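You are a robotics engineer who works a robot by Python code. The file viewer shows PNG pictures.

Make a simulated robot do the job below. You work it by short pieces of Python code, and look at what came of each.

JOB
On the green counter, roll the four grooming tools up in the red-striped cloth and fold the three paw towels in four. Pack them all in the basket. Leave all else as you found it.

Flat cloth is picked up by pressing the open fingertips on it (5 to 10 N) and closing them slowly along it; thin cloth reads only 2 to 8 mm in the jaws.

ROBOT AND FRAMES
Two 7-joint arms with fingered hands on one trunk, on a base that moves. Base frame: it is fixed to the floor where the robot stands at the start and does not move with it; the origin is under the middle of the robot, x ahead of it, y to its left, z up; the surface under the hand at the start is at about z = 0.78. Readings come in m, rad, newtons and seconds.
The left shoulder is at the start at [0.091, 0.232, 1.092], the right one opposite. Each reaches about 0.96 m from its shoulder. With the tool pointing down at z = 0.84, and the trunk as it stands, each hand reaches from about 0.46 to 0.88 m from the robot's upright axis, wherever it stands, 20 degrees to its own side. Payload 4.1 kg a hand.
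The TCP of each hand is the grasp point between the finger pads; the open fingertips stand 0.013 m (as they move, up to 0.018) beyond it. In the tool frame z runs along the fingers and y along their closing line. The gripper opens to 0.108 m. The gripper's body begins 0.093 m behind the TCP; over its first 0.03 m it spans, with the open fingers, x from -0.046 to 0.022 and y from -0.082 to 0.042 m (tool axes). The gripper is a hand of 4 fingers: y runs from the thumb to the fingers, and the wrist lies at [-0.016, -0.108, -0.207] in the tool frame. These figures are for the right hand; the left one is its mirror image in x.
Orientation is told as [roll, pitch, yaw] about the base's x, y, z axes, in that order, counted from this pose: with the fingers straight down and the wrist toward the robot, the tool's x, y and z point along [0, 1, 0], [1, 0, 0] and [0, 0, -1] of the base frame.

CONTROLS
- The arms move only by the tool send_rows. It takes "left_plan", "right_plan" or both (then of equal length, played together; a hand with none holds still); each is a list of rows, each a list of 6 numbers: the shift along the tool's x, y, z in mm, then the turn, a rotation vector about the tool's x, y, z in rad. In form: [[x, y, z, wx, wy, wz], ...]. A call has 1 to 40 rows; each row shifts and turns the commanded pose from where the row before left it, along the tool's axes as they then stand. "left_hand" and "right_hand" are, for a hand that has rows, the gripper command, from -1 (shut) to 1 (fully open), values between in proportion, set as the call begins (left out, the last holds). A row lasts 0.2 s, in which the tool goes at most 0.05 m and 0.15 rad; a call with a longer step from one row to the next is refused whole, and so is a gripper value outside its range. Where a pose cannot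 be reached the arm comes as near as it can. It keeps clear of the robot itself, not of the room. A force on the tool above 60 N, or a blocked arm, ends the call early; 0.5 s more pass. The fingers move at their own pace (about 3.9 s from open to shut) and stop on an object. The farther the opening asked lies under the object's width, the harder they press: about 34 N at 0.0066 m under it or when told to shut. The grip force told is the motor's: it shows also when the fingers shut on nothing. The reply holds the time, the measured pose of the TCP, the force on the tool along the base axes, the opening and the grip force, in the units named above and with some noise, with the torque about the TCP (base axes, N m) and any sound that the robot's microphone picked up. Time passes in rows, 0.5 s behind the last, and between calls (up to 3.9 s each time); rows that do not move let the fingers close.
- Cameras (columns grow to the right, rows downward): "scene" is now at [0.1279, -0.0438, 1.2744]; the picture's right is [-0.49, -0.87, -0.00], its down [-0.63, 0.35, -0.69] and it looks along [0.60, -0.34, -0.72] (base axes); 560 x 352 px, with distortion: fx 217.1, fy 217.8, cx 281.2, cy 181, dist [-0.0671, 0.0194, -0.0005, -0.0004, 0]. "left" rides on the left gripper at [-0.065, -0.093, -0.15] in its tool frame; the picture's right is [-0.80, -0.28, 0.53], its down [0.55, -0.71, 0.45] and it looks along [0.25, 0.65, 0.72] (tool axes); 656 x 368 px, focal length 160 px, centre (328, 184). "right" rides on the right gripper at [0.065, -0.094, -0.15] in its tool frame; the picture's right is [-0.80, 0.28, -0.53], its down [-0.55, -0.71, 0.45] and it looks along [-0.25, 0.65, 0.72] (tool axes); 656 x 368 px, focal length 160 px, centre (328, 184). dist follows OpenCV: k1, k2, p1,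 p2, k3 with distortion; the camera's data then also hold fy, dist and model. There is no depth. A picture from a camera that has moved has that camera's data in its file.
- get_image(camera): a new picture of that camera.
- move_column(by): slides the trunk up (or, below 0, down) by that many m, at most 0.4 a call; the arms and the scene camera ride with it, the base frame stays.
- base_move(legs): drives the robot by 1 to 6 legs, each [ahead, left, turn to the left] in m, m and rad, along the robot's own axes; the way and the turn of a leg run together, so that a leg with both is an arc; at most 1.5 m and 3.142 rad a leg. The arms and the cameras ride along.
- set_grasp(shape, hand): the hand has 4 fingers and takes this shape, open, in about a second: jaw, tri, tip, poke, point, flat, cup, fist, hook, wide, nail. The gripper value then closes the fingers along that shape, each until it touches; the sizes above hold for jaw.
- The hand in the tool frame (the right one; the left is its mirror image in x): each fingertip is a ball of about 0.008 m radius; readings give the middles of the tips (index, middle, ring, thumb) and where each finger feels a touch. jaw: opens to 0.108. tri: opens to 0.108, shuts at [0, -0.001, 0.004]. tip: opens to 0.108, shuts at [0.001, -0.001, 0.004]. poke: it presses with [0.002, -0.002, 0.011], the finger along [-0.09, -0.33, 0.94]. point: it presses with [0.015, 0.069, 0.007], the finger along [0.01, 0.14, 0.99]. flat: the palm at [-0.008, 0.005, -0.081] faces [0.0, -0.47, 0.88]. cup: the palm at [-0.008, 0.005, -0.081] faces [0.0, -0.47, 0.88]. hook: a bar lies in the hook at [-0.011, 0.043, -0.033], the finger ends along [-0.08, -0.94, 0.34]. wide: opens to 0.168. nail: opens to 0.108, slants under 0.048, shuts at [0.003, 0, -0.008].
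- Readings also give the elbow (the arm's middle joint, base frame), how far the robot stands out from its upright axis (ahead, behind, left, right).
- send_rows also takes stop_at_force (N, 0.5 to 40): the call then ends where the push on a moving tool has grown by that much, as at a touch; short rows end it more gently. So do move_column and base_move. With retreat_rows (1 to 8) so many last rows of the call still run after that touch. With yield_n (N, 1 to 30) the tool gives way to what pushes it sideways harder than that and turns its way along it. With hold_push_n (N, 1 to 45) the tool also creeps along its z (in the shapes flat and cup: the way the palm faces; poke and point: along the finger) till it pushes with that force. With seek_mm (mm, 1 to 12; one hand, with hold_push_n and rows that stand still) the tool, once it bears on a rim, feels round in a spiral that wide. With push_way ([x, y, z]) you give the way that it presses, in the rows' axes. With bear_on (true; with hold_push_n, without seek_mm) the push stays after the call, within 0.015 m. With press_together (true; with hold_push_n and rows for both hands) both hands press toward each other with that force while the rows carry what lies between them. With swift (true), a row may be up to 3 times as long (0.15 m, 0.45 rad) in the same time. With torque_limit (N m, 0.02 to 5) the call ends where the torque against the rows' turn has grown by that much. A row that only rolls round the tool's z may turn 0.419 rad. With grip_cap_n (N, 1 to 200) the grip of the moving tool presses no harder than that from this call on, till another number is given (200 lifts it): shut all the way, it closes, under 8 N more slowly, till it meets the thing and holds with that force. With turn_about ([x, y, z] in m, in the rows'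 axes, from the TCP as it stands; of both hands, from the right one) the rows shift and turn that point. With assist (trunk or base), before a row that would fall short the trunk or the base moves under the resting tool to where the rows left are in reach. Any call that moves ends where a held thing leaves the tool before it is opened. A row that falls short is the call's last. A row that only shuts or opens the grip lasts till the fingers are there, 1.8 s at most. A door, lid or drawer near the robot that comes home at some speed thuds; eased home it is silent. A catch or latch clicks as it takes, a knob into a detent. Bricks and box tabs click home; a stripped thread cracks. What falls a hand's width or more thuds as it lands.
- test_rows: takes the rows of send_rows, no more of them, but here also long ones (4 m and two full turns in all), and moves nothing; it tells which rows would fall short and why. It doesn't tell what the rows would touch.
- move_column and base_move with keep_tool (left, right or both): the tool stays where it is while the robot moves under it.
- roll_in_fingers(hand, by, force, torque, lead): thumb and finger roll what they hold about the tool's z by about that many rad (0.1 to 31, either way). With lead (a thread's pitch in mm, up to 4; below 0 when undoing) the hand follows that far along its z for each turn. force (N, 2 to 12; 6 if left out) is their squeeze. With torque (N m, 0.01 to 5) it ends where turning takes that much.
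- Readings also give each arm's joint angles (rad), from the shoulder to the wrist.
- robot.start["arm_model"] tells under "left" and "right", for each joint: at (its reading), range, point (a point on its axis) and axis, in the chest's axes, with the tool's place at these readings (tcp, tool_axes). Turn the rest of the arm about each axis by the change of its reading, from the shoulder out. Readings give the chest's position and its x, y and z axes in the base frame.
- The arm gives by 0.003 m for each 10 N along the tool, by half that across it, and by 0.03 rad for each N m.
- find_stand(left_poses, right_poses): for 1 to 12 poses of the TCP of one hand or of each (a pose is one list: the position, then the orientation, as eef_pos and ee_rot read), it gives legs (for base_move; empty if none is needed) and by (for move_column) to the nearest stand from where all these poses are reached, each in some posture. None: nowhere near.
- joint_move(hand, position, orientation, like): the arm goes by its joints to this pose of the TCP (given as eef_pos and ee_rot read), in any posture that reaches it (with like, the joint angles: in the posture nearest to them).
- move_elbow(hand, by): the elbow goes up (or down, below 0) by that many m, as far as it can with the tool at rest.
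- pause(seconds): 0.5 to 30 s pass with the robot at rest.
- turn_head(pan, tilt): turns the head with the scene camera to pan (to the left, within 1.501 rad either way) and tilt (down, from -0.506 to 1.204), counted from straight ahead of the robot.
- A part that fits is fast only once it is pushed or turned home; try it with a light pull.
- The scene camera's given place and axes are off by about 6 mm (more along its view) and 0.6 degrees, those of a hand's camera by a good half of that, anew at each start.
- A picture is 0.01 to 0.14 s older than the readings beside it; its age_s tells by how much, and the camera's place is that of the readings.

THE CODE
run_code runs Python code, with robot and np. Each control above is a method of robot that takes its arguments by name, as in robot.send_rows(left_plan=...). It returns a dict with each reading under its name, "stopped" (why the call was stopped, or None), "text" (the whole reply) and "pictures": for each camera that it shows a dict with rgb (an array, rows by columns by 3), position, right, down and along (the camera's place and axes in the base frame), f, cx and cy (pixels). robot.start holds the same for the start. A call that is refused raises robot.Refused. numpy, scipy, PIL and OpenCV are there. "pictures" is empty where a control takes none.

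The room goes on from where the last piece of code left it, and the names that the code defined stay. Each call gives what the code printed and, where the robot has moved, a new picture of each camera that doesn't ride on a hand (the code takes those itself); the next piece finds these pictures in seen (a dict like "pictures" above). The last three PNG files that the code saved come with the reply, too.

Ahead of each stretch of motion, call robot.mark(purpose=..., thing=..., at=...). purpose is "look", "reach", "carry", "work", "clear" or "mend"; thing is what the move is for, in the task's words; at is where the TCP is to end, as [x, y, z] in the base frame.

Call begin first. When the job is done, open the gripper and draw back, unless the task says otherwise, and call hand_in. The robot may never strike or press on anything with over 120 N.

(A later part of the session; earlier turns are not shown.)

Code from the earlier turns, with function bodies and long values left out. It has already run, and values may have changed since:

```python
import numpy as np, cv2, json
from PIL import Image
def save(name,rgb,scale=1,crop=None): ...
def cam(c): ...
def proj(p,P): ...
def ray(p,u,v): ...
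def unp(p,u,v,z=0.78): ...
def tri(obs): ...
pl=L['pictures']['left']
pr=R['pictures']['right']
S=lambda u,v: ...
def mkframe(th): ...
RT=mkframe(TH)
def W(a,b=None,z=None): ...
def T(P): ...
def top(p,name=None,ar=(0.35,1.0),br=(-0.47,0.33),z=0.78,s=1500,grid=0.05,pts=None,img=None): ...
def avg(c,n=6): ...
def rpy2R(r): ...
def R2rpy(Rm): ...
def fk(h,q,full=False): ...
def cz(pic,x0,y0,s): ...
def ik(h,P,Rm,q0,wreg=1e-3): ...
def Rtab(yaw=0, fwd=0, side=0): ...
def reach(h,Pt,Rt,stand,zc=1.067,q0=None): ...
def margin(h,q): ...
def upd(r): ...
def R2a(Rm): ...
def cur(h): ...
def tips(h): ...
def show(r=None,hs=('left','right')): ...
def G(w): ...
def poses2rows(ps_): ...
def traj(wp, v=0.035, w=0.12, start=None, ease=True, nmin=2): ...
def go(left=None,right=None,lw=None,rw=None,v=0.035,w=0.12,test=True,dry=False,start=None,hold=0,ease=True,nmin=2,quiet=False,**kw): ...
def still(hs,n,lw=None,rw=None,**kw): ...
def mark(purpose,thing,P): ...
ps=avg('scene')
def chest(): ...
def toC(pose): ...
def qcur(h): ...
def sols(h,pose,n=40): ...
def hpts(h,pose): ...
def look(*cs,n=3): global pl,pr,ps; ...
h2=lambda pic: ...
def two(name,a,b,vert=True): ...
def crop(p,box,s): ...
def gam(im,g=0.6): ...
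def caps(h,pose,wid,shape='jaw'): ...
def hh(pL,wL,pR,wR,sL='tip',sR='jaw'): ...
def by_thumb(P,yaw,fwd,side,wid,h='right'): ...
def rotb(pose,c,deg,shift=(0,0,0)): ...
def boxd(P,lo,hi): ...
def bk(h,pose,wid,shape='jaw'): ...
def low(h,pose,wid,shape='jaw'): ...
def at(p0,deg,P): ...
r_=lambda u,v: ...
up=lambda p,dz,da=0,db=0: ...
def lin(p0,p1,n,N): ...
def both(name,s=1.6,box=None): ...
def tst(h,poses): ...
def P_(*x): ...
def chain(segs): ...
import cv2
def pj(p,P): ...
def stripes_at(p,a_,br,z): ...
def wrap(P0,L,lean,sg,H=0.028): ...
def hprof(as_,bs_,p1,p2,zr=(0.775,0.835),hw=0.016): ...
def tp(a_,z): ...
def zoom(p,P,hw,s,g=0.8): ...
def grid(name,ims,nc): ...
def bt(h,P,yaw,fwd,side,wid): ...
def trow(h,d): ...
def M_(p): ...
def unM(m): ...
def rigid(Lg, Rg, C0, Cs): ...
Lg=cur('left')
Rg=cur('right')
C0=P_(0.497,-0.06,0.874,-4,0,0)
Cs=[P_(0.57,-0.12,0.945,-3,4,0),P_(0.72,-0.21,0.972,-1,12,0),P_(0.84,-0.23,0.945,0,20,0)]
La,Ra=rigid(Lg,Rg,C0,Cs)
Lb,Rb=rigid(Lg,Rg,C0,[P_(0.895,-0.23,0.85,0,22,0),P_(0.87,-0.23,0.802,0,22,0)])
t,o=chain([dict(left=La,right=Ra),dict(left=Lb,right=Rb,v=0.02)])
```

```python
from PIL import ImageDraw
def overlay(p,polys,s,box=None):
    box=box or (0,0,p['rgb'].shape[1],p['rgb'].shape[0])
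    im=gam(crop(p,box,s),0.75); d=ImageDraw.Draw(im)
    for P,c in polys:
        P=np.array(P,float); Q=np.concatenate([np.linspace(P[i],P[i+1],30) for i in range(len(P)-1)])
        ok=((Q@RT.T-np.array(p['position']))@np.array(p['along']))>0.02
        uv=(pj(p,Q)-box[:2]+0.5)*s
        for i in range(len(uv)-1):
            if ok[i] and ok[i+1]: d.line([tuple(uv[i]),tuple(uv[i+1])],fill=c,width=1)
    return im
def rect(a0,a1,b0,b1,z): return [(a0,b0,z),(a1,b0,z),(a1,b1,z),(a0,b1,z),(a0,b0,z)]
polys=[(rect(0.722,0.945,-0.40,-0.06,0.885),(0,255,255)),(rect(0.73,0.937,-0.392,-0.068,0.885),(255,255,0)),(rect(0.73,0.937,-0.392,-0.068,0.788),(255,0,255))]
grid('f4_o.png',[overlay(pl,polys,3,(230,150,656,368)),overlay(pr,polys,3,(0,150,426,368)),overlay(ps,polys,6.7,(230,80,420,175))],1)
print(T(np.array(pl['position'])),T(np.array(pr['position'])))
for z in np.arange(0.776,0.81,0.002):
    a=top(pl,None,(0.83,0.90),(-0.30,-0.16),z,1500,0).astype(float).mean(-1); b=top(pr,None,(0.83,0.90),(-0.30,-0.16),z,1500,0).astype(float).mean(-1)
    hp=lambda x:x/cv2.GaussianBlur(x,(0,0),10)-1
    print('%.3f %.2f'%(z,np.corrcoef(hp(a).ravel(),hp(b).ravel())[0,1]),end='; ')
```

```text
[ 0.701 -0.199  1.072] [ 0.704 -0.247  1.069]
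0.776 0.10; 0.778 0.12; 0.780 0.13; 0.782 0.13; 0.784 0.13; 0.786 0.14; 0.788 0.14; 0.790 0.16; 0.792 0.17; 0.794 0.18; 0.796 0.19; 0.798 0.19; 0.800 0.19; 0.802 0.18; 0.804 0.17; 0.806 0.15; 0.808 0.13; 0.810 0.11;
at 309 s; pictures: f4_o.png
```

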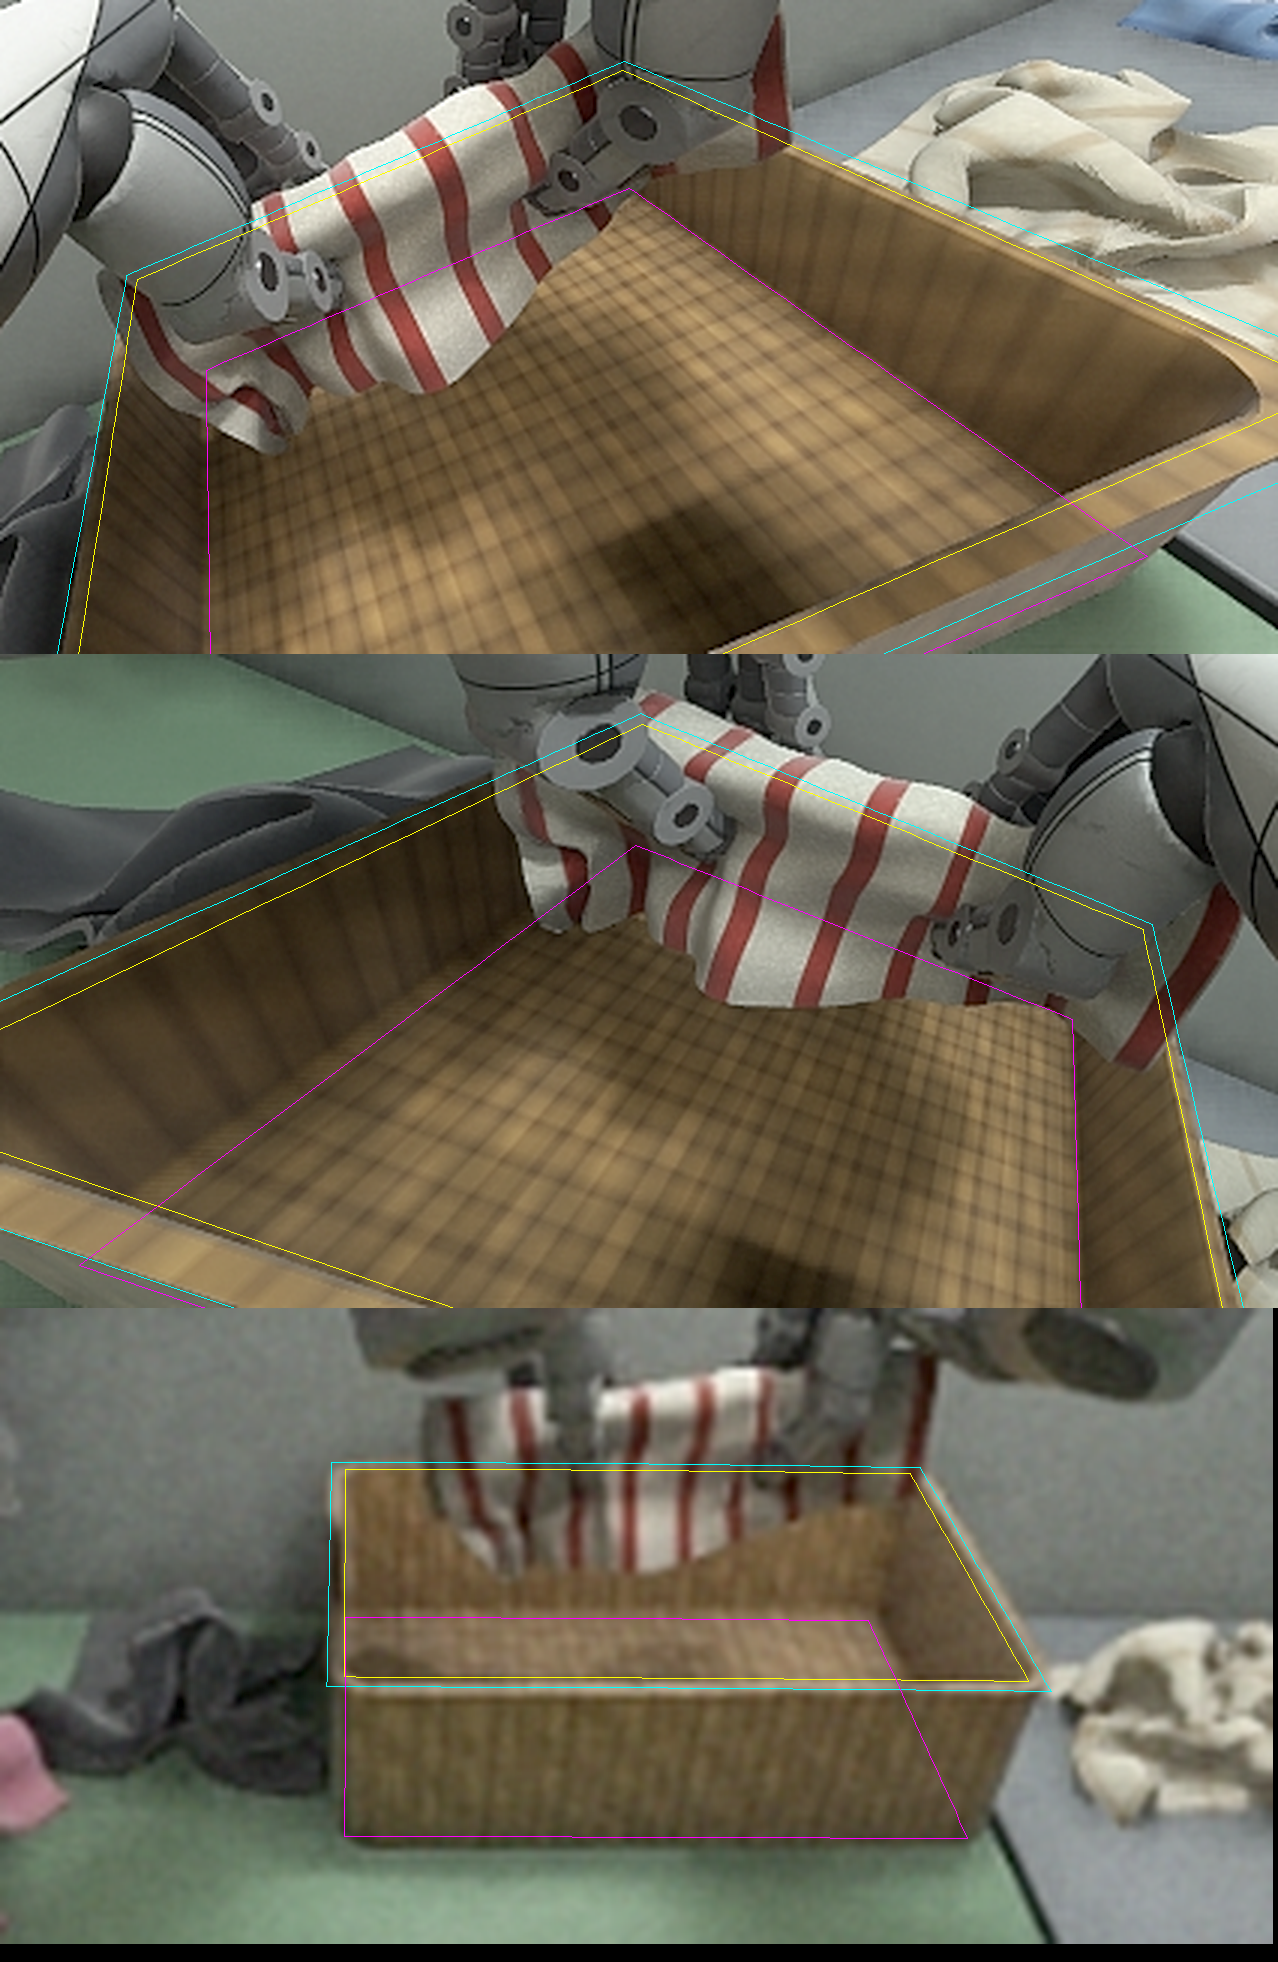

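```python
def both_bk(C,w): 
    L,R=rigid(Lg,Rg,C0,[C]); return bk('left',L[0],w),bk('right',R[0],w)
for a_,z_ in((0.895,0.86),(0.89,0.845),(0.885,0.835),(0.87,0.818),(0.855,0.806),(0.845,0.804)):
    print(a_,z_,[(f,both_bk(P_(a_,-0.23,z_,0,f,0),0.012)) for f in (5,10,15,20)])
for a_ in (0.86,0.87,0.88,0.89):
    print('open',a_,[(f,both_bk(P_(a_,-0.23,0.806,0,f,0),0.055)) for f in (10,15,20,25)])
```

```text
0.895 0.86 [(5, (-0.0041, -0.002)), (10, (-0.0009, 0.0014)), (15, (0.0022, 0.0041)), (20, (0.004, 0.0057))]
0.89 0.845 [(5, (-0.0042, -0.0016)), (10, (-0.0001, 0.0023)), (15, (0.0042, 0.0066)), (20, (0.0083, 0.0106))]
0.885 0.835 [(5, (0.0008, 0.0034)), (10, (0.0044, 0.007)), (15, (0.0083, 0.0108)), (20, (0.0125, 0.0149))]
0.87 0.818 [(5, (0.0158, 0.0184)), (10, (0.0194, 0.022)), (15, (0.0233, 0.0258)), (20, (0.0211, 0.0191))]
0.855 0.806 [(5, (0.0308, 0.0334)), (10, (0.0295, 0.0271)), (15, (0.0168, 0.0143)), (20, (0.004, 0.0014))]
0.845 0.804 [(5, (0.0336, 0.0315)), (10, (0.0214, 0.0192)), (15, (0.0091, 0.007)), (20, (-0.0031, -0.0052))]
open 0.86 [(10, (0.0084, 0.011)), (15, (0.0128, 0.0154)), (20, (0.0062, 0.0044)), (25, (-0.0065, -0.0088))]
open 0.87 [(10, (-0.0016, 0.001)), (15, (0.0028, 0.0054)), (20, (0.0076, 0.0081)), (25, (-0.0036, -0.0058))]
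open 0.88 [(10, (-0.0095, -0.009)), (15, (-0.0072, -0.0046)), (20, (-0.0024, 0.0001)), (25, (0.0005, -0.0014))]
open 0.89 [(10, (-0.0095, -0.0095)), (15, (-0.0095, -0.0095)), (20, (-0.0095, -0.0095)), (25, (-0.0095, -0.0079))]
at 309 s; pictures: none, as the robot has not moved
```

```python
Cs=[P_(0.872,-0.23,0.90,0,20,0),P_(0.886,-0.23,0.858,0,20,0),P_(0.885,-0.23,0.838,0,19,0),P_(0.871,-0.23,0.818,0,16,0),P_(0.857,-0.23,0.808,0,13,0),P_(0.847,-0.23,0.806,0,12,0)]
La,Ra=rigid(Lg,Rg,C0,Cs)
mark('carry','roll of red-striped cloth',Ra[-1])
out=go(left=La,right=Ra,v=[0.025,0.02,0.012,0.008,0.007,0.006],dry=True)
print([(bk('left',a,0.012),bk('right',b,0.012)) for a,b in zip(out['left'],out['right'])])
go(left=La,right=Ra,v=[0.025,0.02,0.012,0.008,0.007,0.006],hold=2)
print(tips('left'),tips('right'))
look('left','right','scene',n=1)
both('f5_z.png',3,((200,110,600,348),(56,110,456,348)))
```

```text
15 rows: every row is in reach
left fingertips at the last pose, as now bent (base frame): [[0.716, -0.524, 0.816], [0.721, -0.505, 0.809], [0.73, -0.49, 0.808], [0.69, -0.498, 0.803]]
right fingertips at the last pose, as now bent (base frame): [[0.689, -0.578, 0.812], [0.68, -0.595, 0.805], [0.674, -0.613, 0.808], [0.652, -0.576, 0.802]]
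[(0.0861, 0.0836), (0.0752, 0.0734), (0.0547, 0.0543), (0.0334, 0.0342), (0.019, 0.0207), (0.0134, 0.0151), (0.0126, 0.0148), (0.0117, 0.0141), (0.0138, 0.0163), (0.0182, 0.0207), (0.0229, 0.0254), (0.0273, 0.0272), (0.0262, 0.0239), (0.0231, 0.0207), (0.0205, 0.0182), (0.0193, 0.0171)]
t 313.3 stopped: None
  >> left_mean force: [-0.16, 2.88, 5.41] | left_touch: [[-0.0108, 0.0, 0.0015], [0.0089, -0.0005, 0.0014], -, [0.0027, -0.0289, 0.0014]] | right_mean force: [-0.76, -3.81, -0.33] | right_touch: [[0.0112, 0.0017, 0.004], [-0.0088, -0.0029, 0.0047], -, [-0.0017, -0.0315, -0.018]] | left joints allow a turn about the tool's z of: [0.175, -0.873] | right joints allow a turn about the tool's z of: [0.0, 0.0]
  left [ 0.86  -0.186  0.818] [ -1.3  14.7 -18.2] F [-1.3  2.6  5.4] w 0.0054 gf 12.2 q [ 1.63  0.28 -1.71  0.77 -1.93  0.51 -1.86]
  right [ 0.86  -0.272  0.813] [-1.6 14.7 16. ] F [ 0.8 -4.  -0.5] w 0.0101 gf 12.5 q [ 1.62  0.87 -1.98  1.13 -1.72  0.21 -2.07]
[[ 0.866 -0.198  0.816]
 [ 0.863 -0.179  0.81 ]
 [ 0.865 -0.16   0.81 ]
 [ 0.832 -0.185  0.807]] [[ 0.867 -0.261  0.813]
 [ 0.866 -0.281  0.806]
 [ 0.866 -0.298  0.809]
 [ 0.831 -0.273  0.802]]
at 316 s; pictures: scene, f5_z.png
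```

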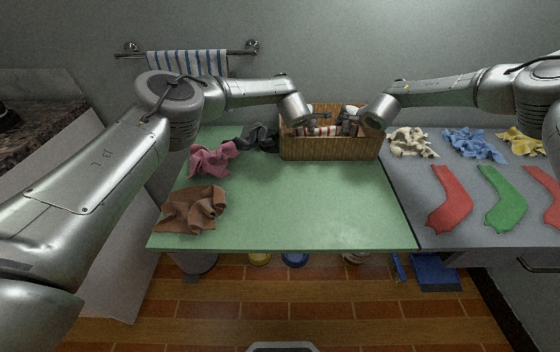

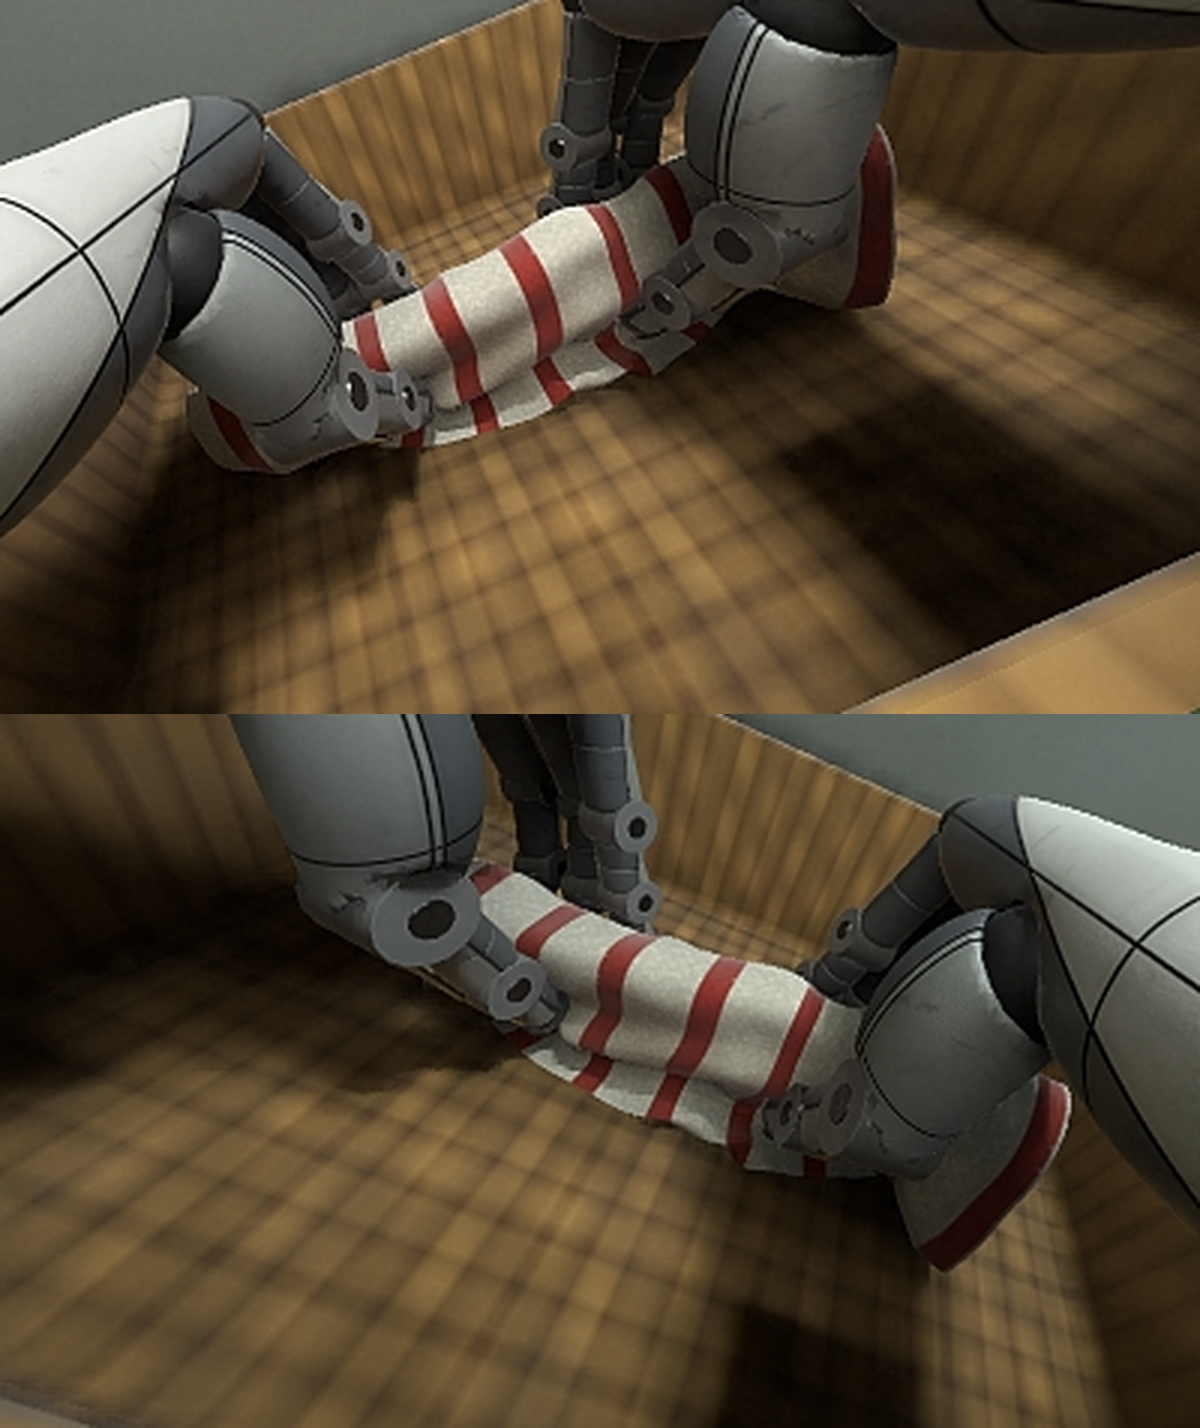

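```python
look('left','right',n=2)
print(T(np.array(pl['position'])),T(np.array(pr['position'])))
grid('f6_z.png',[gam(crop(pl,(310,180,510,280)),0.7) if False else gam(crop(pl,(310,180,510,280),8),0.7),gam(crop(pr,(200,190,400,305),8),0.7)],1)
```

```text
[ 0.728 -0.199  0.952] [ 0.729 -0.246  0.948]
at 323 s; pictures: f6_z.png
```

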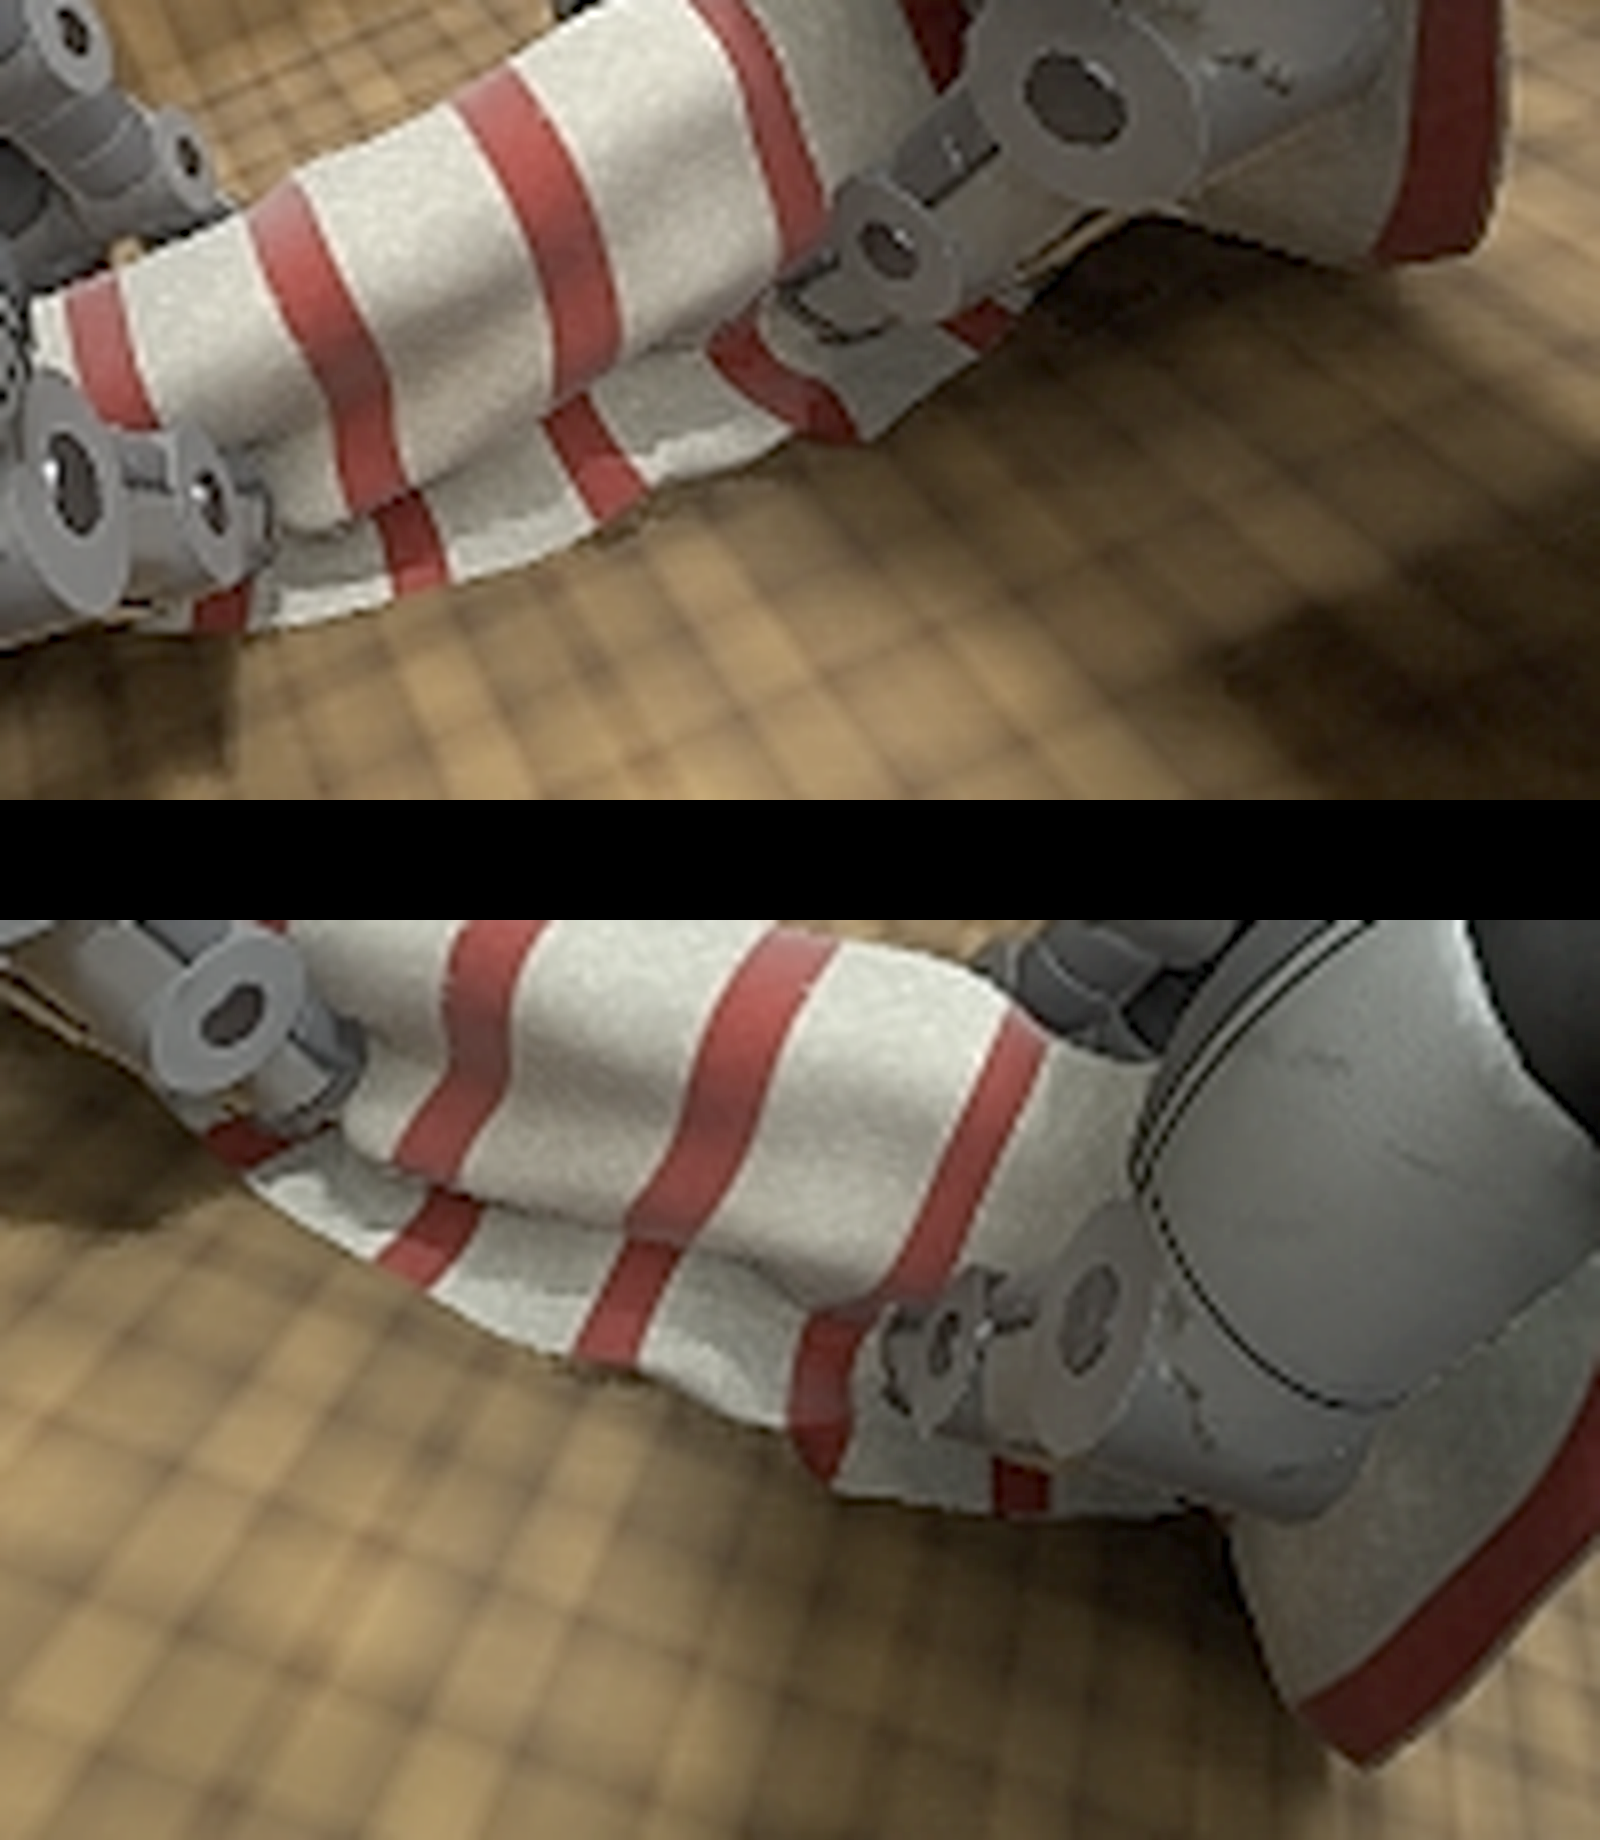

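```python
for f,a_ in ((0,0.846),(-4,0.844),(-8,0.842),(-12,0.84)):
    La,Ra=rigid(Lg,Rg,C0,[P_(a_,-0.23,0.809,0,f,0)])
    t,o=chain([dict(left=La,right=Ra,w=0.06)]); print(f,t[:200],bk('left',La[0],0.012),bk('left',La[0],0.055),bk('right',Ra[0],0.055))
```

```text
0 4 every row is in reach 0.0364 0.015 0.0174
-4 5 every row is in reach 0.0331 0.0146 0.0163
-8 6 every row is in reach 0.03 0.0144 0.0155
-12 7 left hand would fall short: row 7 (row 7: joint 4 at its end (1 is at the shoulder); short by 0.001 m and 0.07 rad; another posture of the arm reaches the last pose; with assist the robot looks for  0.0264 0.0138 0.0151
at 329 s; pictures: scene
```

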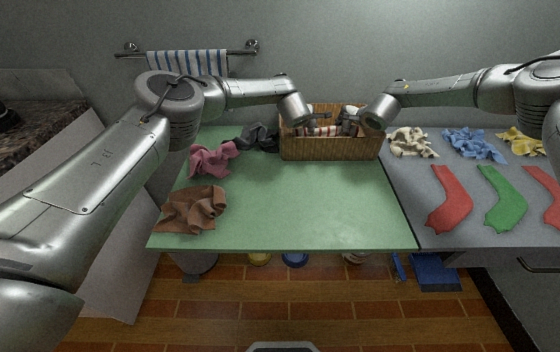

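```python
La,Ra=rigid(Lg,Rg,C0,[P_(0.844,-0.23,0.809,0,-7,0)])
mark('carry','roll of red-striped cloth',Ra[-1])
go(left=La,right=Ra,w=0.07)
look('left','right',n=1); A_=(pl,pr)
mark('clear','roll of red-striped cloth',Ra[-1])
still(['left','right'],8,lw=0.056,rw=0.056)
print(tips('left'),tips('right'))
look('left','right',n=1)
grid('f7_z.png',[gam(crop(A_[0],(230,120,560,310),2.8),0.75),gam(crop(A_[1],(140,130,470,320),2.8),0.75),gam(crop(pl,(230,120,560,310),2.8),0.75),gam(crop(pr,(140,130,470,320),2.8),0.75)],2)
```

```text
t 332.3 stopped: None
  >> left_touch: [[-0.0097, -0.0013, -0.0003], [0.0127, -0.0026, 0.0099], -, [0.0046, -0.0305, 0.0024]] | right_touch: [[0.0117, 0.0007, 0.0039], [-0.0091, -0.0021, 0.0054], -, [-0.0029, -0.0307, -0.0177]] | left joints allow a turn about the tool's z of: [0.175, 0.0] | right joints allow a turn about the tool's z of: [1.222, 0.0]
  left [ 0.861 -0.186  0.818] [ -1.8  -4.1 -18.2] F [-1.7  3.6 10.3] w 0.0058 gf 11.7 q [ 1.55  0.05 -1.39  0.13 -1.4   0.82 -2.73]
  right [ 0.854 -0.271  0.812] [-1.3 -4.1 15.5] F [ 1.3 -5.4 -0.4] w 0.0097 gf 12.0 q [ 1.48  0.81 -1.73  0.86 -1.15  0.65 -2.77]
t 337.5 stopped: None
  >> left_mean force: [-2.45, -1.13, 1.5] | right_mean force: [-1.06, 0.47, 0.32] | left joints allow a turn about the tool's z of: [0.175, 0.0] | right joints allow a turn about the tool's z of: [1.222, 0.0]
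  left [ 0.861 -0.189  0.812] [ -1.7  -4.  -18.3] F [-1.7 -2.8  0.2] w 0.0558 gf 0.0 q [ 1.54  0.06 -1.4   0.16 -1.41  0.81 -2.7 ]
  right [ 0.853 -0.268  0.812] [-0.8 -4.6 15.6] F [-1.3  0.7  0. ] w 0.0562 gf 0.0 q [ 1.48  0.8  -1.72  0.86 -1.14  0.66 -2.78]
[[ 0.895 -0.199  0.807]
 [ 0.896 -0.183  0.803]
 [ 0.896 -0.163  0.801]
 [ 0.825 -0.184  0.81 ]] [[ 0.888 -0.259  0.808]
 [ 0.888 -0.277  0.803]
 [ 0.888 -0.296  0.802]
 [ 0.817 -0.27   0.811]]
at 338 s; pictures: scene, f7_z.png
```

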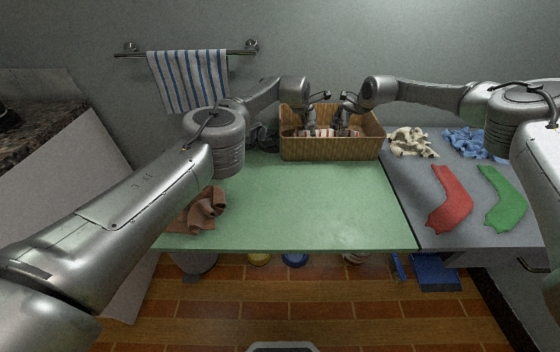

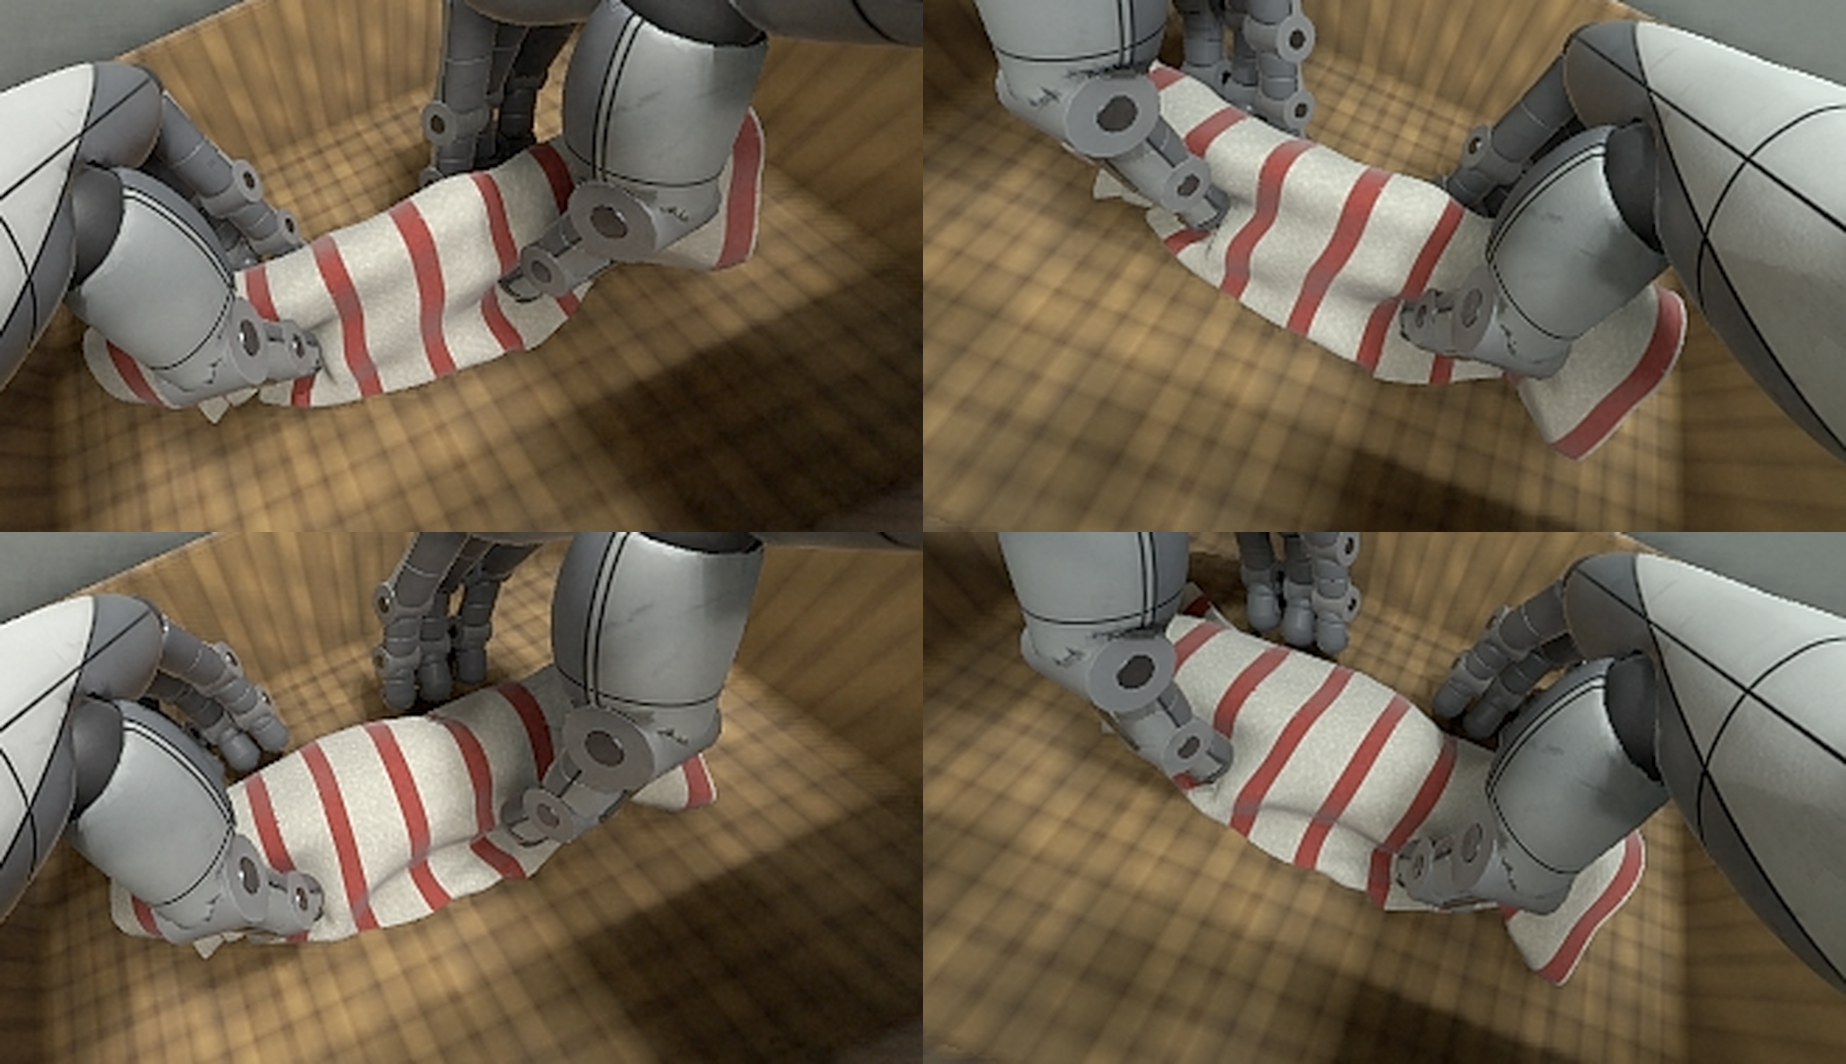

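```python
tl,tr_=tips('left')[3],tips('right')[3]; w_=0.056
def bt2(h,P,yaw,fwd,side,wid):
    x=-0.001 if h=='right' else 0.002
    return np.r_[np.array(P)-Rtab(yaw,fwd,side)@np.array([x,-(wid/2+0.008),0.003]),yaw,fwd,side]
steps=[(0.826,0.805,7),(0.838,0.809,14),(0.850,0.818,21),(0.856,0.832,26),(0.850,0.865,24)]
La=[bt2('left',(a_+0.002,tl[1],z_),-1,f,-18,w_) for a_,z_,f in steps]; Ra=[bt2('right',(a_-0.002,tr_[1],z_),-1,f,15.5,w_) for a_,z_,f in steps]
out=go(left=La,right=Ra,v=0.006,dry=True)
print([(bk('left',a,w_),bk('right',b,w_)) for a,b in zip(out['left'],out['right'])])
print([hh(a,w_,b,w_,'jaw','jaw')[0].item() for a,b in zip(out['left'],out['right'])])
a=top(pl,None,(0.78,0.95),(-0.40,-0.06),0.805,3000,0.02)
b=top(pr,None,(0.78,0.95),(-0.40,-0.06),0.805,3000,0.02)
Image.fromarray(np.vstack([a,b])).save('f7_t.png')
```

```text
17 rows: every row is in reach
left fingertips at the last pose, as now bent (base frame): [[0.762, -0.539, 0.897], [0.771, -0.525, 0.892], [0.78, -0.508, 0.89], [0.708, -0.502, 0.865]]
right fingertips at the last pose, as now bent (base frame): [[0.734, -0.601, 0.896], [0.729, -0.619, 0.891], [0.722, -0.636, 0.891], [0.671, -0.585, 0.865]]
[(0.0101, 0.0174), (0.0113, 0.0181), (0.0129, 0.0192), (0.0129, 0.0179), (0.0097, 0.015), (0.0067, 0.0123), (0.0045, 0.0102), (0.0026, 0.0084), (0.0018, 0.0076), (0.0018, 0.0073), (0.0007, 0.006), (0.0004, 0.0057), (0.0006, 0.0058), (0.001, 0.0062), (0.0018, 0.0071), (0.0032, 0.0084), (0.0047, 0.0099), (0.0057, 0.0109)]
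[0.008, 0.0089, 0.0101, 0.0104, 0.0104, 0.0104, 0.0104, 0.0104, 0.0104, 0.0104, 0.0104, 0.0104, 0.0104, 0.0104, 0.0104, 0.0104, 0.0104, 0.0104]
at 338 s; pictures: scene, f7_t.png
```

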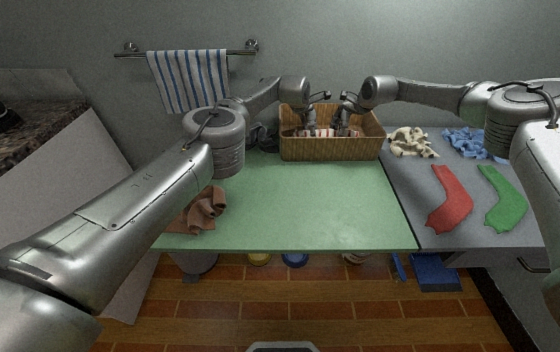

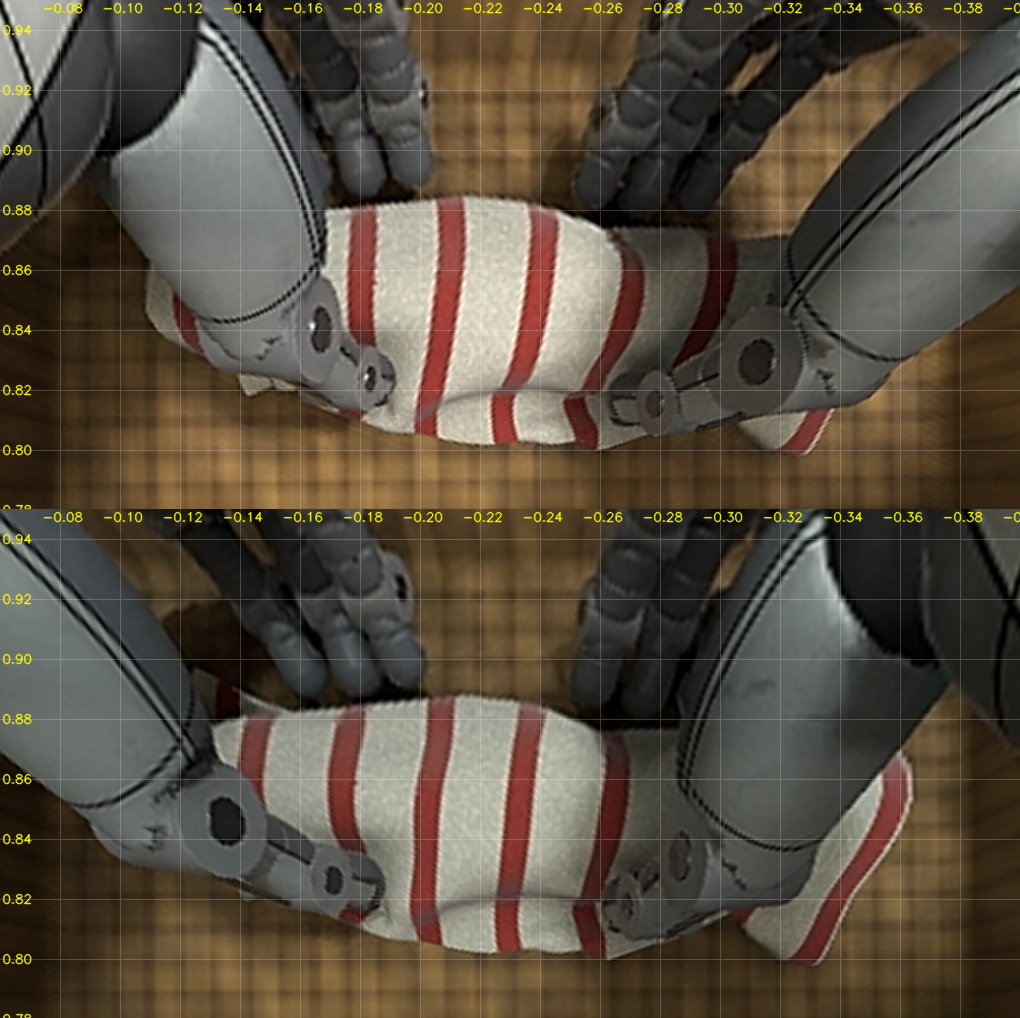

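```python
w_=0.046
steps=[(0.825,0.806,8),(0.838,0.809,15),(0.851,0.818,22),(0.858,0.832,26),(0.854,0.86,25)]
La=[bt2('left',(a_+0.001,tl[1],z_),-1,f,-18,w_) for a_,z_,f in steps]; Ra=[bt2('right',(a_-0.001,tr_[1]-0.001,z_),-1,f,16,w_) for a_,z_,f in steps]
out=go(left=La,right=Ra,v=0.006,dry=True)
print(min(min(bk('left',a,w_),bk('right',b,w_)) for a,b in zip(out['left'],out['right'])))
mark('work','roll the red-striped cloth on to the back of the basket',Ra[-1])
go(left=La,right=Ra,v=[0.006,0.006,0.006,0.007,0.012],lw=w_,rw=w_)
look('left','right',n=2)
both('f8_z.png',3,((200,110,600,348),(56,110,456,348)))
a=top(pl,None,(0.78,0.95),(-0.40,-0.06),0.805,3000,0.02)
b=top(pr,None,(0.78,0.95),(-0.40,-0.06),0.805,3000,0.02)
Image.fromarray(np.vstack([a,b])).save('f8_t.png')
```

```text
16 rows: every row is in reach
left fingertips at the last pose, as now bent (base frame): [[0.76, -0.538, 0.891], [0.769, -0.524, 0.886], [0.778, -0.507, 0.884], [0.706, -0.501, 0.858]]
right fingertips at the last pose, as now bent (base frame): [[0.733, -0.602, 0.89], [0.728, -0.62, 0.885], [0.721, -0.637, 0.884], [0.67, -0.586, 0.857]]
0.0084
t 341.4 stopped: None
  >> left joints allow a turn about the tool's z of: [1.222, -1.047] | right joints allow a turn about the tool's z of: [2.094, -1.396]
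  left [ 0.878 -0.182  0.878] [ -1.   25.1 -17.9] F [-0.6 -1.4 -2.2] w 0.0461 gf 0.1 q [ 1.75  0.31 -1.8   0.89 -2.24  0.51 -1.48]
  right [ 0.88  -0.271  0.876] [-0.8 24.9 16. ] F [-0.9  0.3 -0.6] w 0.0461 gf 0.0 q [ 1.59  0.94 -1.73  1.23 -2.23  0.31 -1.77]
at 341 s; pictures: scene, f8_z.png, f8_t.png
```

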